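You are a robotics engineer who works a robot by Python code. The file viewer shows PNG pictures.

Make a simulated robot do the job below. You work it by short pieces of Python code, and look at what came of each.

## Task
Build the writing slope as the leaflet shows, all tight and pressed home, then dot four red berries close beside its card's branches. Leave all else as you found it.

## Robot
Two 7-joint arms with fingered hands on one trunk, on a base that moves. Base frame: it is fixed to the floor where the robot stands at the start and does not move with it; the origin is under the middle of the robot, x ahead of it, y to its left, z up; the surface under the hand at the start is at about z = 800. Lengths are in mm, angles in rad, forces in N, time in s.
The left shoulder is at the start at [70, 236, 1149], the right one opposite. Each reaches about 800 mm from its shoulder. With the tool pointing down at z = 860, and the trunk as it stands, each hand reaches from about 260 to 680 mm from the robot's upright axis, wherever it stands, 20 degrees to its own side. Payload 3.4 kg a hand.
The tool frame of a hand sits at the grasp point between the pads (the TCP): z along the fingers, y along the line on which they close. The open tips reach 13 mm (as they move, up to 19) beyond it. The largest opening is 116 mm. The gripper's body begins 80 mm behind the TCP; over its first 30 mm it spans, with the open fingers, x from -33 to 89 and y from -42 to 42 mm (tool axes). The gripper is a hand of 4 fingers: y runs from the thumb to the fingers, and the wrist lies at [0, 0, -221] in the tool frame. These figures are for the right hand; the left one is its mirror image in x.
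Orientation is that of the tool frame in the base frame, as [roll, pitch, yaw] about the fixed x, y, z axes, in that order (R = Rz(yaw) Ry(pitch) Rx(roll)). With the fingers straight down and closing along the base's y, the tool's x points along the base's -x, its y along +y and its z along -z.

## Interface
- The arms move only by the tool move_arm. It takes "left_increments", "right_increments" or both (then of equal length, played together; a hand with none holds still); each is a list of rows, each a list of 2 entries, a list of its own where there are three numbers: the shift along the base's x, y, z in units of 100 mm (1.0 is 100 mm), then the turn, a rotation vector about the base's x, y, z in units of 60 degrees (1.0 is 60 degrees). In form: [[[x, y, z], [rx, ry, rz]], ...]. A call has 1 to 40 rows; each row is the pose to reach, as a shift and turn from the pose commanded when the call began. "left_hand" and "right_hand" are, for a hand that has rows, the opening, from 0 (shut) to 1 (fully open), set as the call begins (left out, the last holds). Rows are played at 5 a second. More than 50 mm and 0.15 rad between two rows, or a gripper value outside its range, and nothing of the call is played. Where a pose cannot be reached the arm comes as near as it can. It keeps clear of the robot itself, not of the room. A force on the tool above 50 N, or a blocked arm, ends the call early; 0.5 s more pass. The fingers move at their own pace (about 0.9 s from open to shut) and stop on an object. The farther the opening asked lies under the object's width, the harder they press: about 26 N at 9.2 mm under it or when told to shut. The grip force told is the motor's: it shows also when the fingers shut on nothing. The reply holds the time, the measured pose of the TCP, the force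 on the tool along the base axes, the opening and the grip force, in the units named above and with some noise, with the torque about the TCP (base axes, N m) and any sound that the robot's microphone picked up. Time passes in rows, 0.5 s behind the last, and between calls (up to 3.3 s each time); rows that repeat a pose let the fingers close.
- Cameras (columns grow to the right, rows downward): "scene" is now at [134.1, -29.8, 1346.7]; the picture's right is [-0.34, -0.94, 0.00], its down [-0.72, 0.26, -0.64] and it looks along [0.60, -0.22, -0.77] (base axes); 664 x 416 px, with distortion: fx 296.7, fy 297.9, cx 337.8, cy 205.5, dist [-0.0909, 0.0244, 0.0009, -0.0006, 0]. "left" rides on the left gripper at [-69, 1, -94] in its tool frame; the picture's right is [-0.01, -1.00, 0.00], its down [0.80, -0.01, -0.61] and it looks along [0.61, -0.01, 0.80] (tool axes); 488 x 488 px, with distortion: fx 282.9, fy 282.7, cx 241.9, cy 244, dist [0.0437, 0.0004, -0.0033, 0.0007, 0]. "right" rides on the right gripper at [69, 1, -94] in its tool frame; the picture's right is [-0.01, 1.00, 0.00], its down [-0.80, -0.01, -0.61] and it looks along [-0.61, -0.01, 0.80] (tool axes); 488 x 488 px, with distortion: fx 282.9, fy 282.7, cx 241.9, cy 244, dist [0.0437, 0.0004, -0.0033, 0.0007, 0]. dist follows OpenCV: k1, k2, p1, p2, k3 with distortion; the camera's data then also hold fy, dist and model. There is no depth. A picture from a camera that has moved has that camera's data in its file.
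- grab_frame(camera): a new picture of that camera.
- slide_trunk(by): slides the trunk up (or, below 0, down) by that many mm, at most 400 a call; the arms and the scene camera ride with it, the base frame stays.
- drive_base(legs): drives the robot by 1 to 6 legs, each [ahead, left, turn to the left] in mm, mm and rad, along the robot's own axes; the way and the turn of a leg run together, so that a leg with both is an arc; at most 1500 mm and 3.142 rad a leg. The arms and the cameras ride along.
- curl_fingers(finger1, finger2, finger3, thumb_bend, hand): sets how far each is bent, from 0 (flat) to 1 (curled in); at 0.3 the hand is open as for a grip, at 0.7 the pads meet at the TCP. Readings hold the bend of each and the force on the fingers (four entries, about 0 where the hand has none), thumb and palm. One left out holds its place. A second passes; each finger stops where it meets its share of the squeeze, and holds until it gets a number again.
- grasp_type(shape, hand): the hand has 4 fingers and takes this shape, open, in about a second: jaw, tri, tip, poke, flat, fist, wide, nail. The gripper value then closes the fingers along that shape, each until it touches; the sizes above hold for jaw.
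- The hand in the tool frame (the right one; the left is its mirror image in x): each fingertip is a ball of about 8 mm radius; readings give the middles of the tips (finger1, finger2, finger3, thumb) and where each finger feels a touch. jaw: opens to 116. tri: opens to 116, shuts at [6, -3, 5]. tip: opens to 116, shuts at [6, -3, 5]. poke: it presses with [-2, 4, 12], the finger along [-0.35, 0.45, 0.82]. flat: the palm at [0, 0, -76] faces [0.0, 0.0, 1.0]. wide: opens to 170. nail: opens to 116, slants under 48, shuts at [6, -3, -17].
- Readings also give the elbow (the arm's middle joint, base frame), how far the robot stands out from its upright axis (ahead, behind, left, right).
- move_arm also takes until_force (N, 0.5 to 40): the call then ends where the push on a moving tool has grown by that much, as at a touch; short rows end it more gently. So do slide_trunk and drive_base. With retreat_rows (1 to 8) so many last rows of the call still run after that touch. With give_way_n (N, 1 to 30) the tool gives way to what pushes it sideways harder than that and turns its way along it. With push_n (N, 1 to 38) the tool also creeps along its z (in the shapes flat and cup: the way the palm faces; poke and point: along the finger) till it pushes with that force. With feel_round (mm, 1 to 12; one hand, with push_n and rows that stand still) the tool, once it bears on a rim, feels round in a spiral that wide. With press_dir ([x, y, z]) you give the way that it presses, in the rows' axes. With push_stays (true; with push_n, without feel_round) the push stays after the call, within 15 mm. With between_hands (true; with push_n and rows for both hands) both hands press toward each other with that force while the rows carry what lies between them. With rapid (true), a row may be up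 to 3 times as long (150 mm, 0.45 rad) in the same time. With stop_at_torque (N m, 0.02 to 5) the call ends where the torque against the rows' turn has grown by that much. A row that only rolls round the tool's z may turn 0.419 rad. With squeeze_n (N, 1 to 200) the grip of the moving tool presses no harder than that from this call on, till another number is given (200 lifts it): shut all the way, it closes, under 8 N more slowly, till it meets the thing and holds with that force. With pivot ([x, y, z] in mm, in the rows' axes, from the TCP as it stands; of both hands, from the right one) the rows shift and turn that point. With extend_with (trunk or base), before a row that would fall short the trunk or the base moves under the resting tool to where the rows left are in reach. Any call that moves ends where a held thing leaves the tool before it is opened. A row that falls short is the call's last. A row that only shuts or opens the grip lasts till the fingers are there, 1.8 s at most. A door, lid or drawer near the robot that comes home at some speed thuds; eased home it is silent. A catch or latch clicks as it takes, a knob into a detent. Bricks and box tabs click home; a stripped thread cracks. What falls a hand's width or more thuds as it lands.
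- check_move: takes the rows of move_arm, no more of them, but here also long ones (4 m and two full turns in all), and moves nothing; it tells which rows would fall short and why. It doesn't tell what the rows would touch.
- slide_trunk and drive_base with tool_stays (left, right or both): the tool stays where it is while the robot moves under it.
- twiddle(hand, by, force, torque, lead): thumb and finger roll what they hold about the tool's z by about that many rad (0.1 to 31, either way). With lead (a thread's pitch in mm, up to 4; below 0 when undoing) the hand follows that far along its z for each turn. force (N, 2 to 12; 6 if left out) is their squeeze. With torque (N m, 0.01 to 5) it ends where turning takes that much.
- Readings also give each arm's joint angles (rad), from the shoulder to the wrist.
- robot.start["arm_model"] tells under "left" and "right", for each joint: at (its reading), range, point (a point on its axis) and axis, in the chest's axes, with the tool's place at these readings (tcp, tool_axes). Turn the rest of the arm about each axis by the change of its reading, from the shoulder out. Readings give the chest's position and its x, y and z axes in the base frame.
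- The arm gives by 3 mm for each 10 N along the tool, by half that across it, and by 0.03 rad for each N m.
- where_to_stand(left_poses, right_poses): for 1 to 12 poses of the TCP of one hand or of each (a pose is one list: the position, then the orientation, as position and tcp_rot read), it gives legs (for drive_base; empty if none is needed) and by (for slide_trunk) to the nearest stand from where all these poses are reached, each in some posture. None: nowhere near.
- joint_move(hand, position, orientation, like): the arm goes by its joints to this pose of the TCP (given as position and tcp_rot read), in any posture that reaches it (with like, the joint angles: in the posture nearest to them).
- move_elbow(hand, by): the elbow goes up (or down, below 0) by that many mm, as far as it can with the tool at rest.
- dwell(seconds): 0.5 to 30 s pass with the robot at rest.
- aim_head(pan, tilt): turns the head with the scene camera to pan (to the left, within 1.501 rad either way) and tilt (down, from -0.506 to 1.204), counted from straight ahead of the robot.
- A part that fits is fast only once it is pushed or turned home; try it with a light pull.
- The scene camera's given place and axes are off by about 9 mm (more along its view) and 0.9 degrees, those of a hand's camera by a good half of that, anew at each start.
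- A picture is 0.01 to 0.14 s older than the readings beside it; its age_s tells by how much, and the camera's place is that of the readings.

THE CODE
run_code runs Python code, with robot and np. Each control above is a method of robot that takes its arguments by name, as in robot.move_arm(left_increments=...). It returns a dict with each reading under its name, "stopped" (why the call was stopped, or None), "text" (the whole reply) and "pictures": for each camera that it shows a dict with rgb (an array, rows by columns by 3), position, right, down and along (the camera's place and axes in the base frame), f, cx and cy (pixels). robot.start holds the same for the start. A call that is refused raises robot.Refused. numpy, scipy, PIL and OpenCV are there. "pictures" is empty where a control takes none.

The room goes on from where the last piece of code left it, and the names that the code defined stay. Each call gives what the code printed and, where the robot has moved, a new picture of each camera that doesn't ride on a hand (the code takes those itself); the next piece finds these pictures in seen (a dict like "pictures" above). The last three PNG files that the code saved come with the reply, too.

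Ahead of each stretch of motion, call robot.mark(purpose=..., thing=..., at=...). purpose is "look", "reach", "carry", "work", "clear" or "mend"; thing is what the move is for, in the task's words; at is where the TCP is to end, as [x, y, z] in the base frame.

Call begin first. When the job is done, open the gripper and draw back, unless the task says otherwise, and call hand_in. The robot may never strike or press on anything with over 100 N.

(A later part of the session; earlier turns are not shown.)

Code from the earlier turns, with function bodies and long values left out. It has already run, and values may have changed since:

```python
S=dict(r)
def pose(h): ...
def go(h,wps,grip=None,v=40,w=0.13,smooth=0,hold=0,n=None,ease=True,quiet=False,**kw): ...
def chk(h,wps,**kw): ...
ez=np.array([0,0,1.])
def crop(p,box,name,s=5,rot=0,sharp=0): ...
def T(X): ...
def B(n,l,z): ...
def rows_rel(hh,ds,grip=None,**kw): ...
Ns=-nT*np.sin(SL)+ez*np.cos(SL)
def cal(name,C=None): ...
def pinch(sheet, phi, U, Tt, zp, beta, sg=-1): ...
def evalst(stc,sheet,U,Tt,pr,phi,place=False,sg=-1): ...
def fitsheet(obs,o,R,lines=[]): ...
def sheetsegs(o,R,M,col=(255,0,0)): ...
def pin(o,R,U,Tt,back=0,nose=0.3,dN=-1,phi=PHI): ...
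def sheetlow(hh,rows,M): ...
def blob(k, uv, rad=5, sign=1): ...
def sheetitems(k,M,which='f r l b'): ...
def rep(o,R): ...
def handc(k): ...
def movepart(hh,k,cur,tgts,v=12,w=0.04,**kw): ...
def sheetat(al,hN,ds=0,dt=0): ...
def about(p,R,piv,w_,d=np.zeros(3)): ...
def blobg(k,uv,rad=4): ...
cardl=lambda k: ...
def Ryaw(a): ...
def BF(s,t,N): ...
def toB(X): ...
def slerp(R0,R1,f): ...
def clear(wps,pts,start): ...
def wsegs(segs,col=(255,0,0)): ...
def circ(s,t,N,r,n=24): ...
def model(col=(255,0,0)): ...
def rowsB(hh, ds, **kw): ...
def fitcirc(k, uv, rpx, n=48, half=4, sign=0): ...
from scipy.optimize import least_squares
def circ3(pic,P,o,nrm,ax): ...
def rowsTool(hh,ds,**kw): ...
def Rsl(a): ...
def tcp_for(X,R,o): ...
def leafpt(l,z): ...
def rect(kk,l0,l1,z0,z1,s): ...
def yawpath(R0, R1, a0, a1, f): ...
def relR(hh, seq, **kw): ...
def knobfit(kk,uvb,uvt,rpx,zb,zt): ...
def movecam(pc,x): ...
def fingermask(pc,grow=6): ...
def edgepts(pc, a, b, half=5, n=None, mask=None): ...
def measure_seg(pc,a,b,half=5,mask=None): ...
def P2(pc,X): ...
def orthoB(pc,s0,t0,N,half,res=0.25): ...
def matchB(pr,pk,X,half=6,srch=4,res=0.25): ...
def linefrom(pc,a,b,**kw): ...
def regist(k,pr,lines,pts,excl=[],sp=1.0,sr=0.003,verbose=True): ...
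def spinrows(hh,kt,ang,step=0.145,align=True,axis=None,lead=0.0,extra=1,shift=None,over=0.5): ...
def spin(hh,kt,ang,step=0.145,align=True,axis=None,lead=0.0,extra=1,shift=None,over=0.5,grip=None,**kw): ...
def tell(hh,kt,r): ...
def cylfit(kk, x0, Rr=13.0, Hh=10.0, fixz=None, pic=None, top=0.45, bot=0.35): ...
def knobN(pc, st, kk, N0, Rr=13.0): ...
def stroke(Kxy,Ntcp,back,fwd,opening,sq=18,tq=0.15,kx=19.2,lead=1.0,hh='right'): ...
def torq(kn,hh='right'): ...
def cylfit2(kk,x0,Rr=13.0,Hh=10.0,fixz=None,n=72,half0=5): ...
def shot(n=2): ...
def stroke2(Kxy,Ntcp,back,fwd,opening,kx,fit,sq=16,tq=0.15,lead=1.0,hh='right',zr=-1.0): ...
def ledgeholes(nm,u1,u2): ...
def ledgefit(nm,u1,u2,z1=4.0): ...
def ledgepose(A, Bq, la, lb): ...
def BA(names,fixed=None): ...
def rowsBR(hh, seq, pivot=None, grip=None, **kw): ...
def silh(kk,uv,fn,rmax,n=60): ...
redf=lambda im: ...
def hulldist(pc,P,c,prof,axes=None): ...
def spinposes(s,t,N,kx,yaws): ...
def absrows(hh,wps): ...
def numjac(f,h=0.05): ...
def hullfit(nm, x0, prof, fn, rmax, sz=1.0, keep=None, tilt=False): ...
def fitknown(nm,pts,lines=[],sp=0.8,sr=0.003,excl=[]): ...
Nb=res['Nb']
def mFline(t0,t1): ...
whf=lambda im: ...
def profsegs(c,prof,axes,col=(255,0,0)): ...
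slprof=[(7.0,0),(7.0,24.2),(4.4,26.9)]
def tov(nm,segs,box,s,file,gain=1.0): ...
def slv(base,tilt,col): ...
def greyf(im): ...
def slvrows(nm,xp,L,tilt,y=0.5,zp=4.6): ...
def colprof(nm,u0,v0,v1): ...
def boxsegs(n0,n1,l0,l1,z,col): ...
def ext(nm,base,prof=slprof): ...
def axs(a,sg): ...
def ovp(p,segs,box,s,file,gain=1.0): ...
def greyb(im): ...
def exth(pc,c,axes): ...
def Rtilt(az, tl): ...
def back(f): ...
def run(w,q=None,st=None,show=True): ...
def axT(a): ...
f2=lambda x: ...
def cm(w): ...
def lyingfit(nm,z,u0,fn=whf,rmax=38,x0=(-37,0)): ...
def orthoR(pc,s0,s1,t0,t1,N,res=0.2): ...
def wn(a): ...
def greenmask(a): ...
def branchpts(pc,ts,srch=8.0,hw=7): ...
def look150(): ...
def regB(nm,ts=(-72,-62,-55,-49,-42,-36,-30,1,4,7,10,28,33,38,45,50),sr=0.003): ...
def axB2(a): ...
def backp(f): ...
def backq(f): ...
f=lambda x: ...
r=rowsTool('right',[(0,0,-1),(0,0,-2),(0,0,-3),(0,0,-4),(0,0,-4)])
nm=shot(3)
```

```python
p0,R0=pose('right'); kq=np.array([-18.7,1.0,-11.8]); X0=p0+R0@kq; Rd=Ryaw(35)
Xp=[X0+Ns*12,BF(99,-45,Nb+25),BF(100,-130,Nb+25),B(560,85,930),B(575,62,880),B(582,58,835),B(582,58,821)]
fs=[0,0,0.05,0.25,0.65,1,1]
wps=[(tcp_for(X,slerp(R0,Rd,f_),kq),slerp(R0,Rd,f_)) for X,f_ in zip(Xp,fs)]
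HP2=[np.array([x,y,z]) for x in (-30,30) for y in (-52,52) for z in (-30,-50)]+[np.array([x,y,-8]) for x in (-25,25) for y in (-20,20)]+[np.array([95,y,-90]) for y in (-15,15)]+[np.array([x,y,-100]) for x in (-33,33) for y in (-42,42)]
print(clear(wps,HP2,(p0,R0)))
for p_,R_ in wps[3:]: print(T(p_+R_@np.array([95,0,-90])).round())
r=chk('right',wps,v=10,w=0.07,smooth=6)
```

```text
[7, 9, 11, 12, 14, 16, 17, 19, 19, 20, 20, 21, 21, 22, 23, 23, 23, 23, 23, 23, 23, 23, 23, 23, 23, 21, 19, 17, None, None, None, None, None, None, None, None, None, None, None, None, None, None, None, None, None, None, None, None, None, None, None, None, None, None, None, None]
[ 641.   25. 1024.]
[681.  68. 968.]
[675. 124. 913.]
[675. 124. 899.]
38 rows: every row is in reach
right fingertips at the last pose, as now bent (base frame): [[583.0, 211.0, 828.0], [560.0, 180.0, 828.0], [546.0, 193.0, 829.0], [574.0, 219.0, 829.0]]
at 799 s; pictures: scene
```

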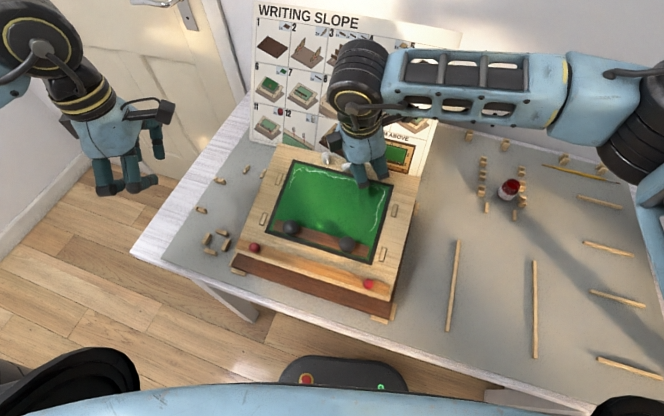

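```python
Rd=Ryaw(20)
Xp=[X0+Ns*12,BF(99,-45,Nb+25),BF(100,-130,Nb+25),B(562,80,930),B(582,50,880),B(590,45,835),B(590,45,821)]
wps=[(tcp_for(X,slerp(R0,Rd,f_),kq),slerp(R0,Rd,f_)) for X,f_ in zip(Xp,fs)]
for p_,R_ in wps[3:]: print(T(p_+R_@np.array([95,0,-90])).round())
r=chk('right',wps,v=10.3,w=0.07,smooth=6)
if 'every row' in r['text']:
    robot.mark(purpose='mend',thing='white sleeve to the felt for a deeper grip',at=[float(v) for v in wps[-1][0]])
    r=go('right',wps,v=10.3,w=0.07,smooth=6)
    nm=shot(3); print(nm); crop(cal(nm),(180,230,310,360),'c.png',s=7)
```

```text
[ 640.   15. 1023.]
[688.  38. 968.]
[697.  85. 913.]
[697.  85. 899.]
35 rows: every row is in reach
right fingertips at the last pose, as now bent (base frame): [[599.0, 192.0, 828.0], [569.0, 168.0, 828.0], [559.0, 184.0, 829.0], [592.0, 202.0, 829.0]]
right p [579.0, 188.3, 811.0] rot [-3.139, 0.001, 0.58] F [0.0, -0.6, -0.1] M [0.02, 0.0, 0.0] open 0.9 grip 5.5 
   ff [0.1, 3.5, 3.3, 0.0, 0.0, 0.0] q [1.504, 0.78, -1.845, 1.649, -1.646, 1.253, -0.808] elb [486.7, -89.8, 1130.9]
  > right_touch: [-, [-18.7, 6.9, -12.3], [-19.1, -4.7, -14.3], -]
  > right joints allow a turn about the tool's z of: [3.84, -2.094]
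r159
at 806 s; pictures: scene, r159.png, c.png
```

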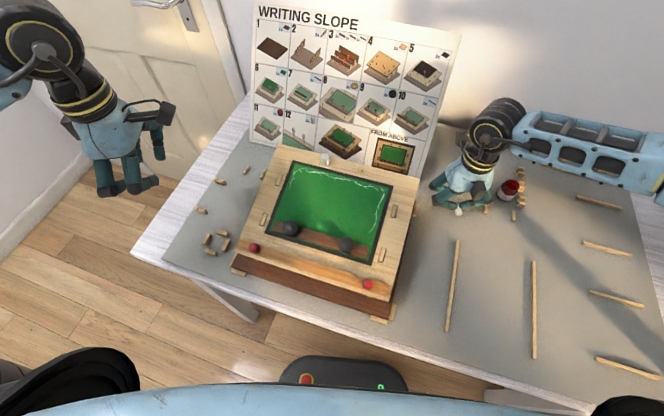

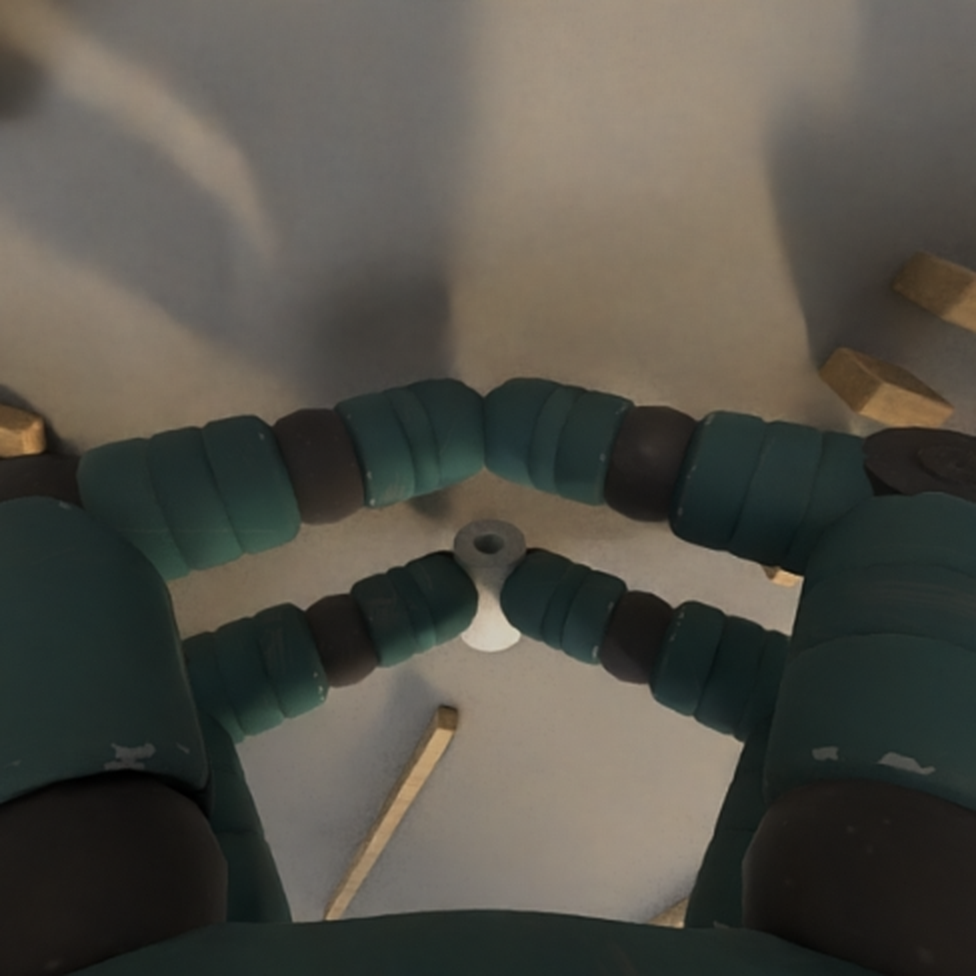

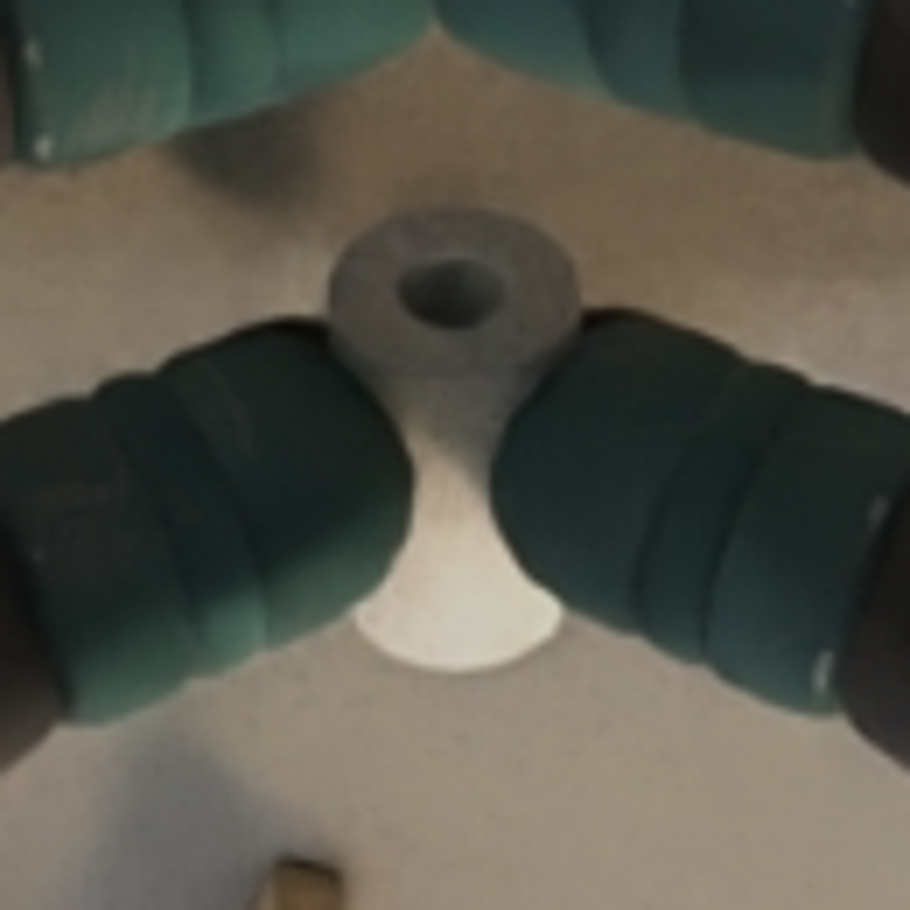

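```python
r=rows_rel('right',[(0,0,-2.2),(0,0,-4.2),(0,0,-5.5),(0,0,-6.5),(0,0,-7.5),(0,0,-8.5)],until_force=1.5)
r=rows_rel('right',[(0,0,0),(0,0,0.3),(0,0,2),(0,0,9),(0,0,17)],grip=0.17)
nm=shot(3); print(nm); crop(cal(nm),(180,190,310,320),'c.png',s=7)
```

```text
STOPPED: stopped in row 6 (right hand): the force on the tool changed by as much as was asked; the commanded pose now lies on the row's line, as far along as the tool got
right p [579.2, 187.9, 803.7] rot [-3.139, 0.001, 0.58] F [-0.4, -0.2, 0.4] M [0.01, 0.02, 0.03] open 0.9 grip 6.1 
   ff [0.0, 3.6, 3.5, 0.0, 0.0, 0.0] q [1.499, 0.77, -1.864, 1.639, -1.649, 1.23, -0.808] elb [486.5, -84.9, 1131.6]
  > right_touch: [-, [-19.1, 7.2, -13.1], [-18.8, -4.7, -13.7], -]
  > right joints allow a turn about the tool's z of: [3.84, -2.094]
  > stopped in row 6 (right hand): the force on the tool changed by as much as was asked; the commanded pose now lies on the row's line, as far along as the tool got
   T [606.6  53.3 803.7] F(T) [-0.4 -0.1  0.4] M(T) [0.01 0.02 0.03]
right p [579.1, 186.2, 821.7] rot [-3.139, 0.001, 0.58] F [-0.2, 0.7, -0.3] M [-0.01, -0.01, 0.0] open 19.6 grip 0.0 
   ff [0.0, 0.0, 0.1, 0.0, 0.0, 0.1] q [1.527, 0.787, -1.848, 1.663, -1.632, 1.264, -0.808] elb [484.7, -89.0, 1134.4]
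  > right joints allow a turn about the tool's z of: [3.84, -2.094]
   T [606.1  51.7 821.7] F(T) [-0.   0.7 -0.3] M(T) [-0.01 -0.01  0.  ]
r160
at 810 s; pictures: scene, r160.png, c.png
```

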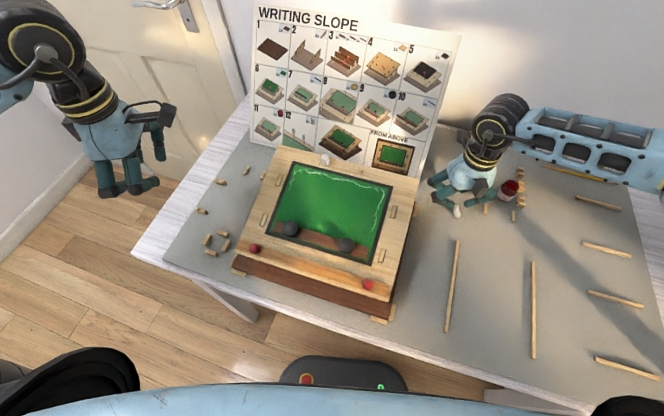

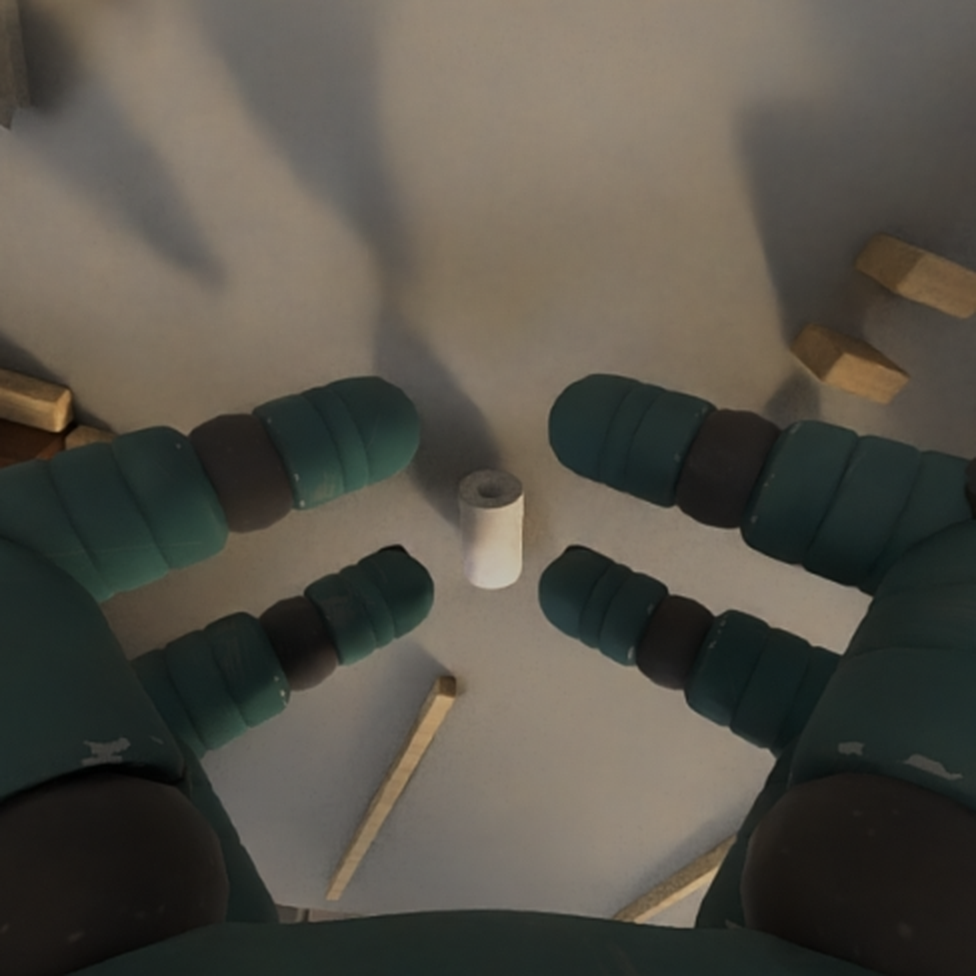

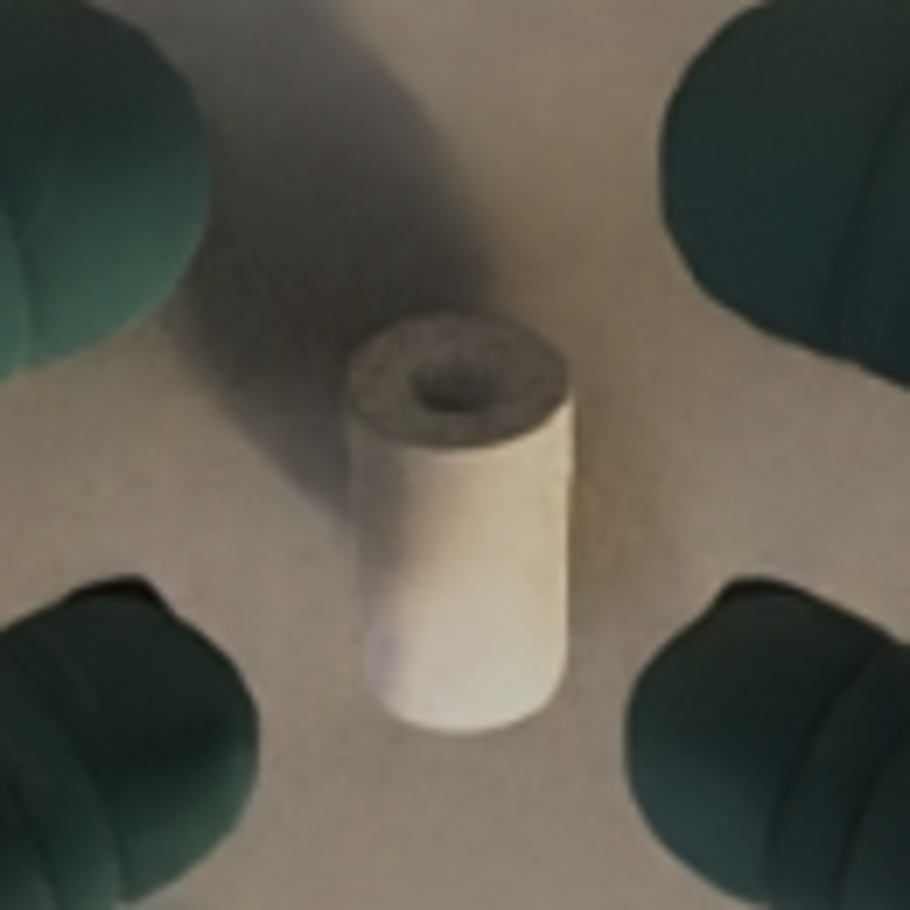

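```python
pc=cal(nm)
P=np.array([(229.3,246),(230.5,265),(232.2,284),(246,294.3),(260.3,284),(261,265),(261.8,246),(245,234.2),(236,236.8),(255,236.5),(238,292),(255,291)])
f=lambda x:hulldist(pc,P,B(x[0],x[1],816),slprof,axT(x[2]*0.01))
s_=least_squares(f,[596,47,35],loss='soft_l1',f_scale=0.3,jac=numjac(f)); xs=s_.x; print(xs.round(2),np.degrees(xs[2]*0.01),s_.fun.round(1))
azs=np.degrees(xs[2]*0.01); Rg=Ryaw(azs-180)
kb=np.array([-18.7-17.5,0,-16.0])
pg=tcp_for(B(xs[0],xs[1],816),Rg,kb); p0,R0=pose('right')
wps=[(p0+(pg+ez*20-p0)*f_+ez*3*np.sin(np.pi*f_),Ryaw(20+(azs-200)*f_)) for f_ in (0.25,0.5,0.75,1.0)]
r=chk('right',wps+[(pg,Rg)],v=20,w=0.145)
if 'every row' in r['text']:
    r=go('right',wps,v=20,w=0.14,grip=0.16,hold=2)
    nm=shot(4); print(nm); crop(cal(nm),(180,200,310,330),'c.png',s=7)
    print(lyingfit(nm,pose('right')[0][2]-816,(244,267)))
```

```text
[594.85  48.43  36.52] 20.924548299024398 [-0.2 -0.2  0.4 -0.5  0.1 -0.1 -0.4 -0.4  0.2  0.1  0.   0.4]
24 rows: every row is in reach
right fingertips at the last pose, as now bent (base frame): [[514.0, 165.0, 817.0], [545.0, 186.0, 818.0], [565.0, 156.0, 816.0], [534.0, 135.0, 818.0]]
right p [538.8, 162.1, 819.8] rot [-3.139, -0.004, -2.549] F [-0.3, -0.1, -0.7] M [0.0, 0.0, -0.01] open 19.4 grip 0.0 
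   ff [0.0, 0.0, 0.0, 0.0, 0.0, 0.0] q [1.459, 0.916, -1.794, 1.876, -1.733, 1.3, 2.424] elb [471.7, -125.8, 1130.3]
  > left_mean force: [0.04, 0.02, 0.27]
  > right_mean force: [-0.02, 0.22, 0.32]
  > right joints allow a turn about the tool's z of: [0.524, -5.411]
r161
(array([-38.26,  -2.94,   0.77]), np.float64(0.22))
at 815 s; pictures: scene, r161.png, c.png
```

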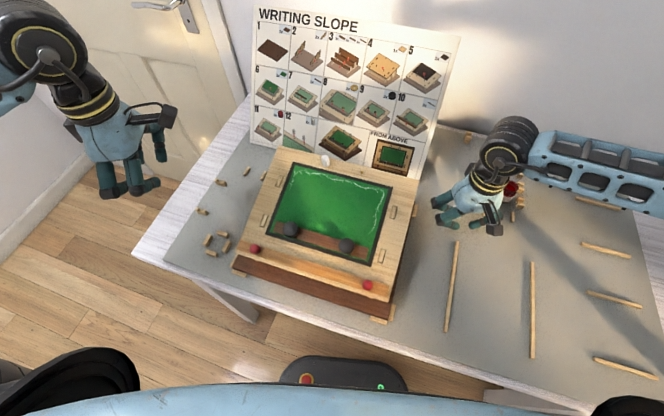

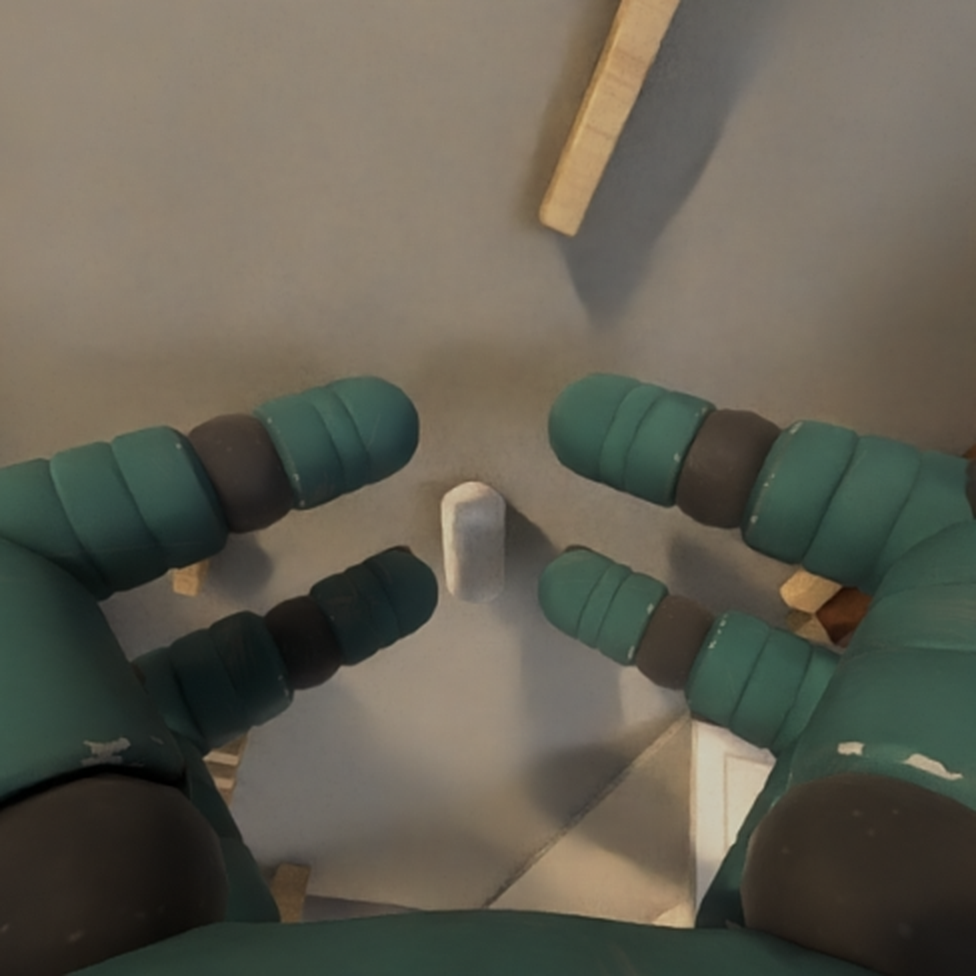

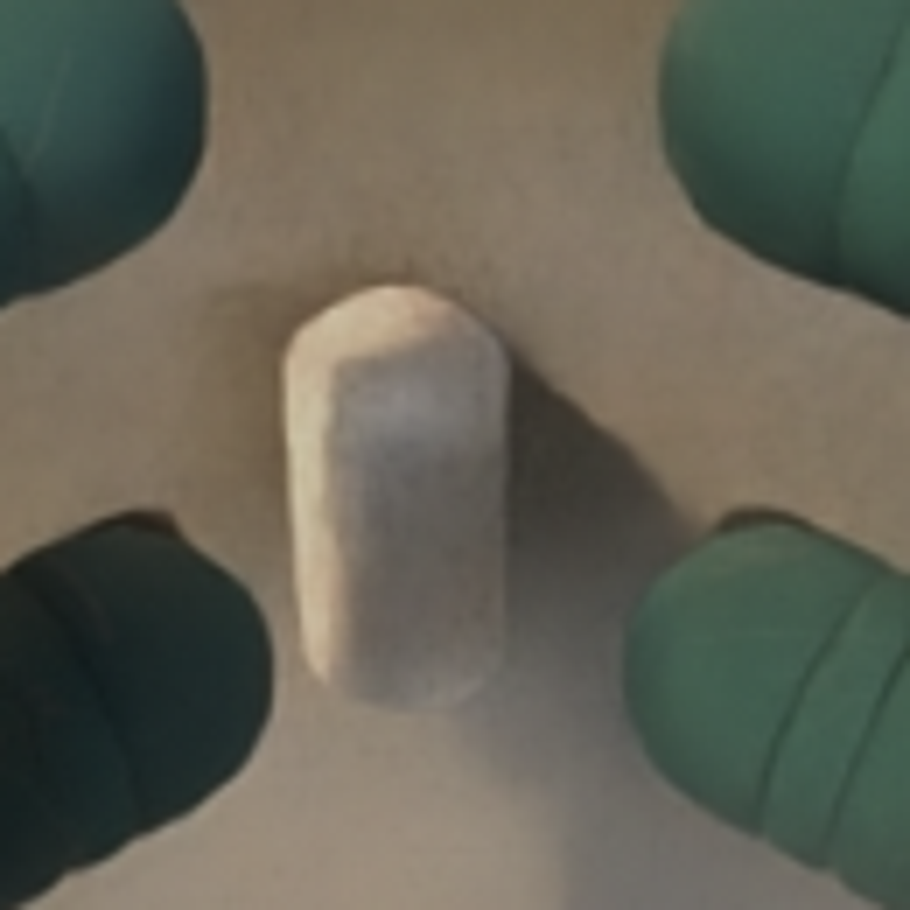

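```python
dx,dy=-2.0,-3.0
r=rowsTool('right',[(dx*0.7,dy*0.7,2),(dx,dy,7),(dx,dy,12),(dx,dy,16),(dx,dy,18)],until_force=2)
r=rowsTool('right',[(0,0,0)]*5,push_n=4)
nm=shot(4); print(nm); crop(cal(nm),(180,230,310,360),'c.png',s=7)
print(lyingfit(nm,-15.7,(243,302)),S['right_fingertips'])
```

```text
right p [541.5, 160.2, 801.6] rot [-3.14, -0.007, -2.546] F [0.4, -0.3, -0.9] M [0.01, -0.02, 0.0] open 19.4 grip 0.1 
   ff [0.1, 0.1, 0.1, 0.1, 0.0, 0.1] q [1.426, 0.901, -1.805, 1.838, -1.754, 1.265, 2.407] elb [472.0, -122.5, 1121.5]
  > right joints allow a turn about the tool's z of: [0.524, -5.411]
   T [563.6  34.8 801.6] F(T) [ 0.3 -0.4 -0.9] M(T) [ 0.01 -0.02  0.  ]
right p [542.8, 160.2, 800.4] rot [-3.139, -0.005, -2.547] F [-0.5, 1.3, 4.9] M [0.0, -0.03, -0.01] open 19.2 grip 0.0 
   ff [2.7, 0.5, 1.2, 0.0, 0.0, 0.0] q [1.421, 0.899, -1.805, 1.834, -1.758, 1.26, 2.407] elb [473.6, -119.1, 1123.9]
  > left_mean force: [0.02, -0.27, -0.22]
  > right_mean force: [-0.25, -0.14, 3.0]
  > right_touch: [[16.9, 15.3, -8.3], [-22.2, 14.6, -9.1], [-20.2, -15.3, -8.3], -]
  > right joints allow a turn about the tool's z of: [0.524, -5.411]
   T [564.9  34.5 800.4] F(T) [-0.2  1.4  4.9] M(T) [-0.01 -0.03 -0.01]
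r162
(array([-35.96,  -0.34,   7.35]), np.float64(2.51)) [[19.1, 17.5, -16.8], [-18.2, 16.7, -17.8], [-18.6, -16.6, -18.1], [18.9, -18.8, -18.1]]
at 818 s; pictures: scene, r162.png, c.png
```

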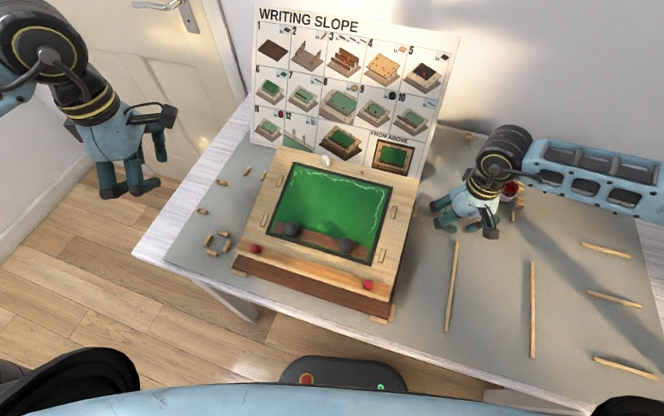

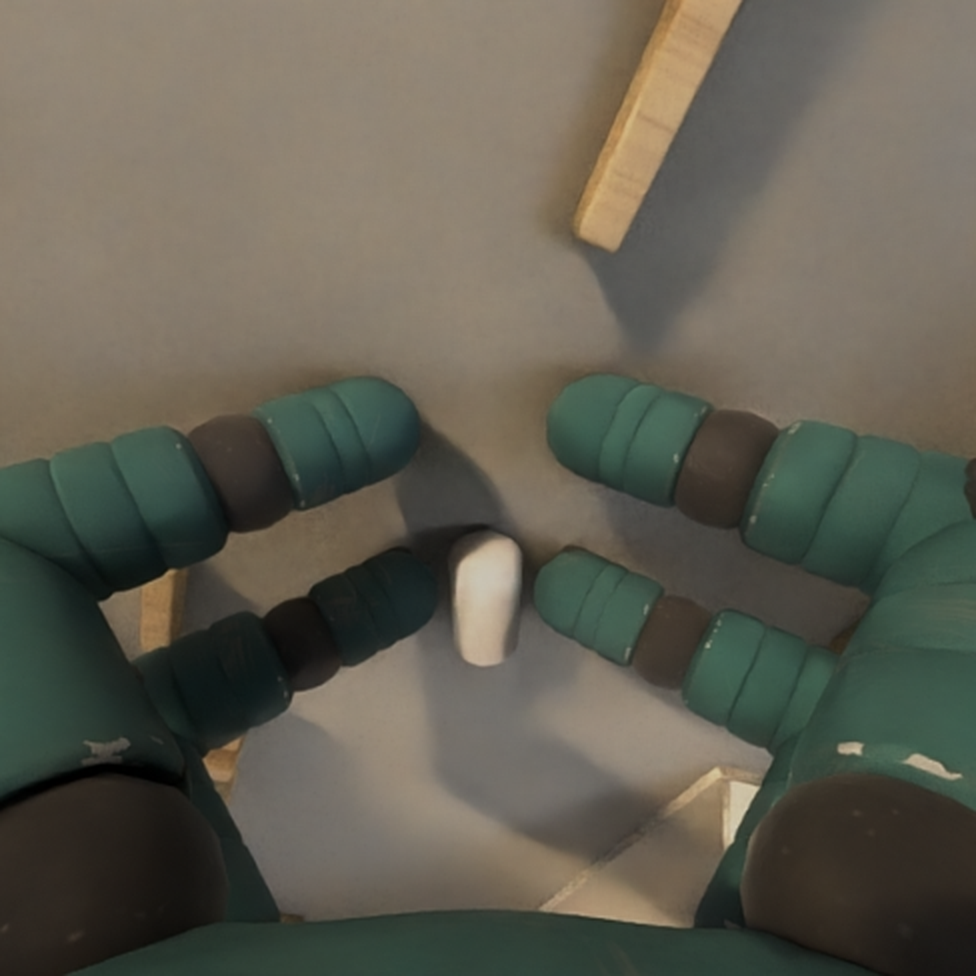

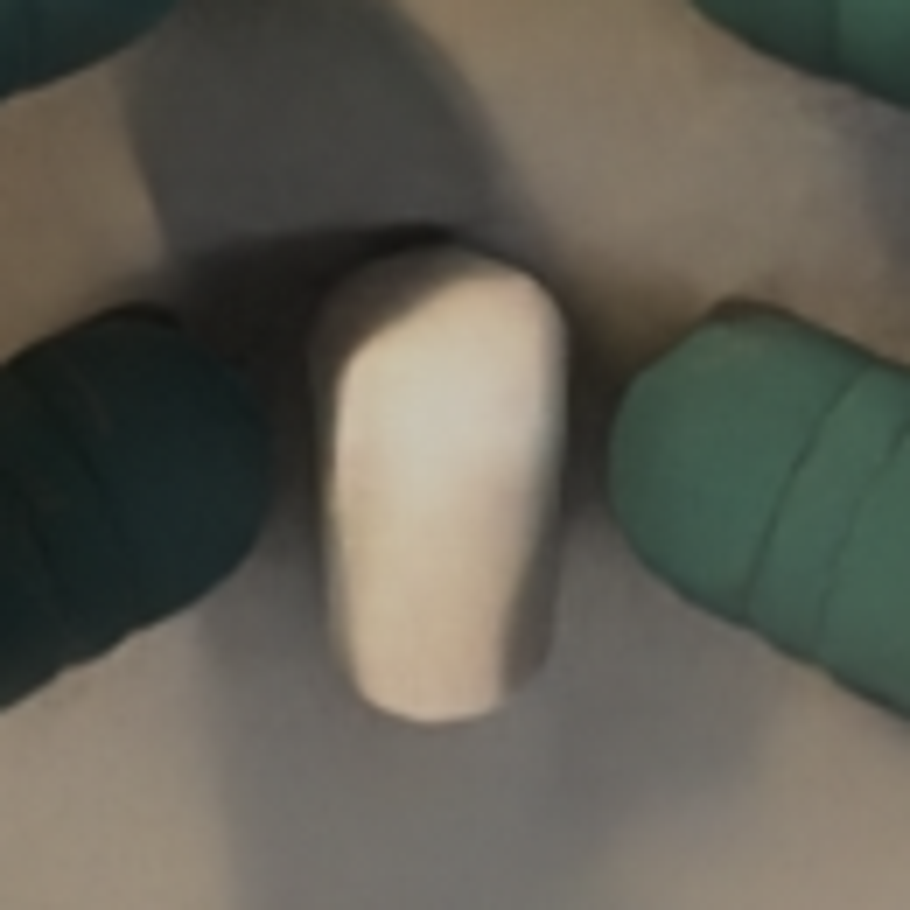

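```python
r=rowsTool('right',[(0,0,0)]*5,grip=0.12,push_n=7)
print(S['right_fingertips'])
nm=shot(3); print(nm,colprof(nm,243,264,272),'\n   ',colprof(nm,243,332,341))
crop(cal(nm),(180,230,310,360),'c.png',s=7)
```

```text
right p [543.5, 159.7, 798.7] rot [-3.139, -0.005, -2.547] F [-1.3, -0.7, 6.9] M [0.01, -0.03, 0.0] open 14.5 grip 2.6 
   ff [1.1, 3.5, 4.0, 0.0, 1.7, 0.0] q [1.417, 0.897, -1.806, 1.829, -1.761, 1.257, 2.407] elb [473.2, -119.1, 1121.1]
  > left_mean force: [-0.1, -0.05, -0.1]
  > right_mean force: [-0.41, -0.71, 6.85]
  > right_touch: [[16.4, 10.0, -10.1], [-18.9, 7.7, -13.7], [-18.9, -8.0, -13.7], [20.1, -10.6, -9.9]]
  > right joints allow a turn about the tool's z of: [0.524, -5.411]
   T [565.5  33.9 798.7] F(T) [-1.4 -0.4  6.9] M(T) [ 0.   -0.03  0.  ]
[[19.4, 13.0, -18.9], [-18.9, 12.4, -18.8], [-19.8, -14.0, -19.2], [18.5, -14.1, -18.5]]
r163 [(264, (66, 65, 64)), (265, (51, 50, 49)), (266, (37, 36, 35)), (267, (33, 32, 30)), (268, (45, 43, 40)), (269, (53, 50, 47)), (270, (56, 52, 48)), (271, (59, 55, 50))] 
    [(332, (184, 164, 143)), (333, (184, 164, 143)), (334, (185, 166, 146)), (335, (180, 164, 145)), (336, (151, 138, 124)), (337, (115, 107, 97)), (338, (114, 109, 101)), (339, (114, 110, 104)), (340, (115, 111, 105))]
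at 820 s; pictures: scene, r163.png, c.png
```

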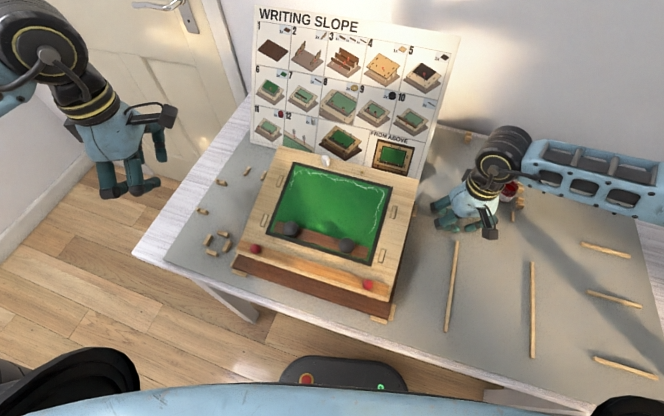

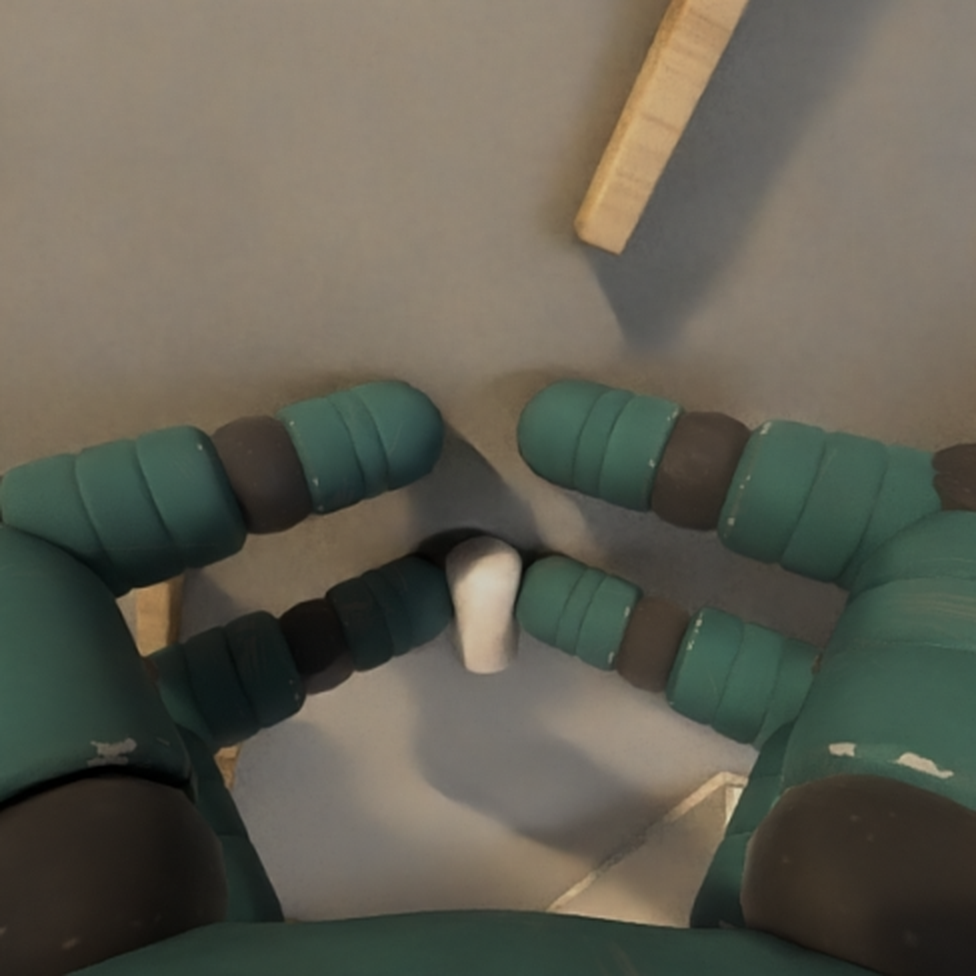

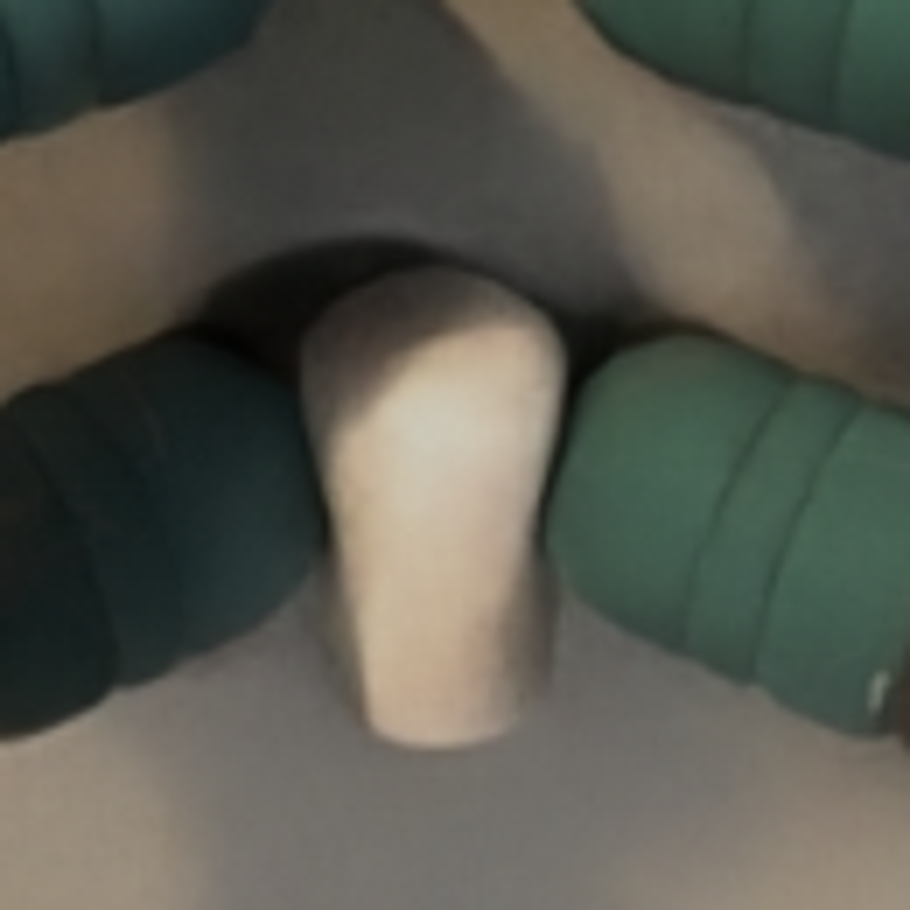

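```python
r=rowsTool('right',[(0,0,0)]*5,grip=0.0,squeeze_n=6)
print(S['right_fingertips'])
nm0=shot(3)
r=rowsTool('right',[(0,0,-1.5),(0,0,-3),(0,0,-5),(0,0,-8),(0,0,-11),(0,0,-13)])
print(S['right_fingertips'])
nm=shot(4); crop(cal(nm),(180,230,310,360),'c.png',s=7)
for k in (nm0,nm): print(k,colprof(k,243,262,272),'\n   ',colprof(k,243,330,339))
```

```text
right p [543.8, 159.3, 798.4] rot [-3.139, -0.003, -2.547] F [-0.2, -1.3, 7.1] M [0.08, -0.1, -0.02] open 12.9 grip 5.7 
   ff [0.0, 5.3, 6.2, 0.0, 0.8, 0.1] q [1.417, 0.899, -1.806, 1.831, -1.763, 1.255, 2.405] elb [473.2, -119.1, 1121.1]
  > left_mean force: [-0.03, 0.26, 0.01]
  > right_mean force: [-0.06, -1.17, 6.36]
  > right_touch: [-, [-19.2, 7.9, -16.3], [-18.2, -8.0, -14.9], [22.6, -10.0, -11.5]]
  > right joints allow a turn about the tool's z of: [0.524, -5.411]
   T [565.7  33.4 798.4] F(T) [-0.5 -1.2  7.1] M(T) [ 0.06 -0.12 -0.02]
[[18.3, 10.2, -20.2], [-18.9, 12.4, -18.8], [-17.9, -13.9, -19.1], [18.9, -12.6, -18.9]]
STOPPED: stopped in row 4 (right hand): the held thing left the tool; the commanded pose is now the measured one
right p [543.6, 159.7, 799.2] rot [-3.139, -0.007, -2.547] F [0.9, -0.3, 2.5] M [0.0, -0.02, -0.04] open 12.3 grip 6.1 
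   ff [0.1, 4.0, 4.5, 0.1, 0.0, 0.0] q [1.417, 0.899, -1.805, 1.833, -1.761, 1.26, 2.407] elb [473.2, -119.1, 1121.1]
  > right_touch: [-, [-19.2, 7.1, -17.5], [-19.5, -6.5, -15.8], -]
  > right joints allow a turn about the tool's z of: [0.524, -5.411]
  > stopped in row 4 (right hand): the held thing left the tool; the commanded pose is now the measured one
   T [565.6  33.8 799.2] F(T) [ 0.8 -0.5  2.5] M(T) [-0.   -0.02 -0.04]
[[18.3, 10.2, -20.2], [-18.9, 12.4, -18.8], [-17.9, -13.9, -19.1], [18.9, -12.6, -18.9]]
r164 [(262, (70, 69, 68)), (263, (69, 68, 66)), (264, (64, 63, 61)), (265, (48, 48, 46)), (266, (33, 32, 31)), (267, (27, 26, 24)), (268, (30, 29, 26)), (269, (46, 44, 41)), (270, (49, 47, 43)), (271, (52, 49, 45))] 
    [(330, (173, 153, 132)), (331, (173, 153, 133)), (332, (173, 154, 133)), (333, (173, 155, 134)), (334, (173, 155, 134)), (335, (170, 154, 135)), (336, (166, 152, 136)), (337, (132, 121, 109)), (338, (109, 102, 92))]
r165 [(262, (66, 65, 63)), (263, (60, 59, 57)), (264, (46, 45, 43)), (265, (34, 33, 31)), (266, (27, 26, 23)), (267, (40, 38, 34)), (268, (49, 46, 42)), (269, (52, 48, 43)), (270, (54, 50, 44)), (271, (55, 51, 45))] 
    [(330, (169, 148, 129)), (331, (169, 149, 130)), (332, (167, 149, 130)), (333, (167, 150, 132)), (334, (167, 152, 136)), (335, (137, 126, 113)), (336, (110, 102, 92)), (337, (105, 100, 92)), (338, (106, 102, 96))]
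at 823 s; pictures: scene, r164.png, r165.png, c.png
```

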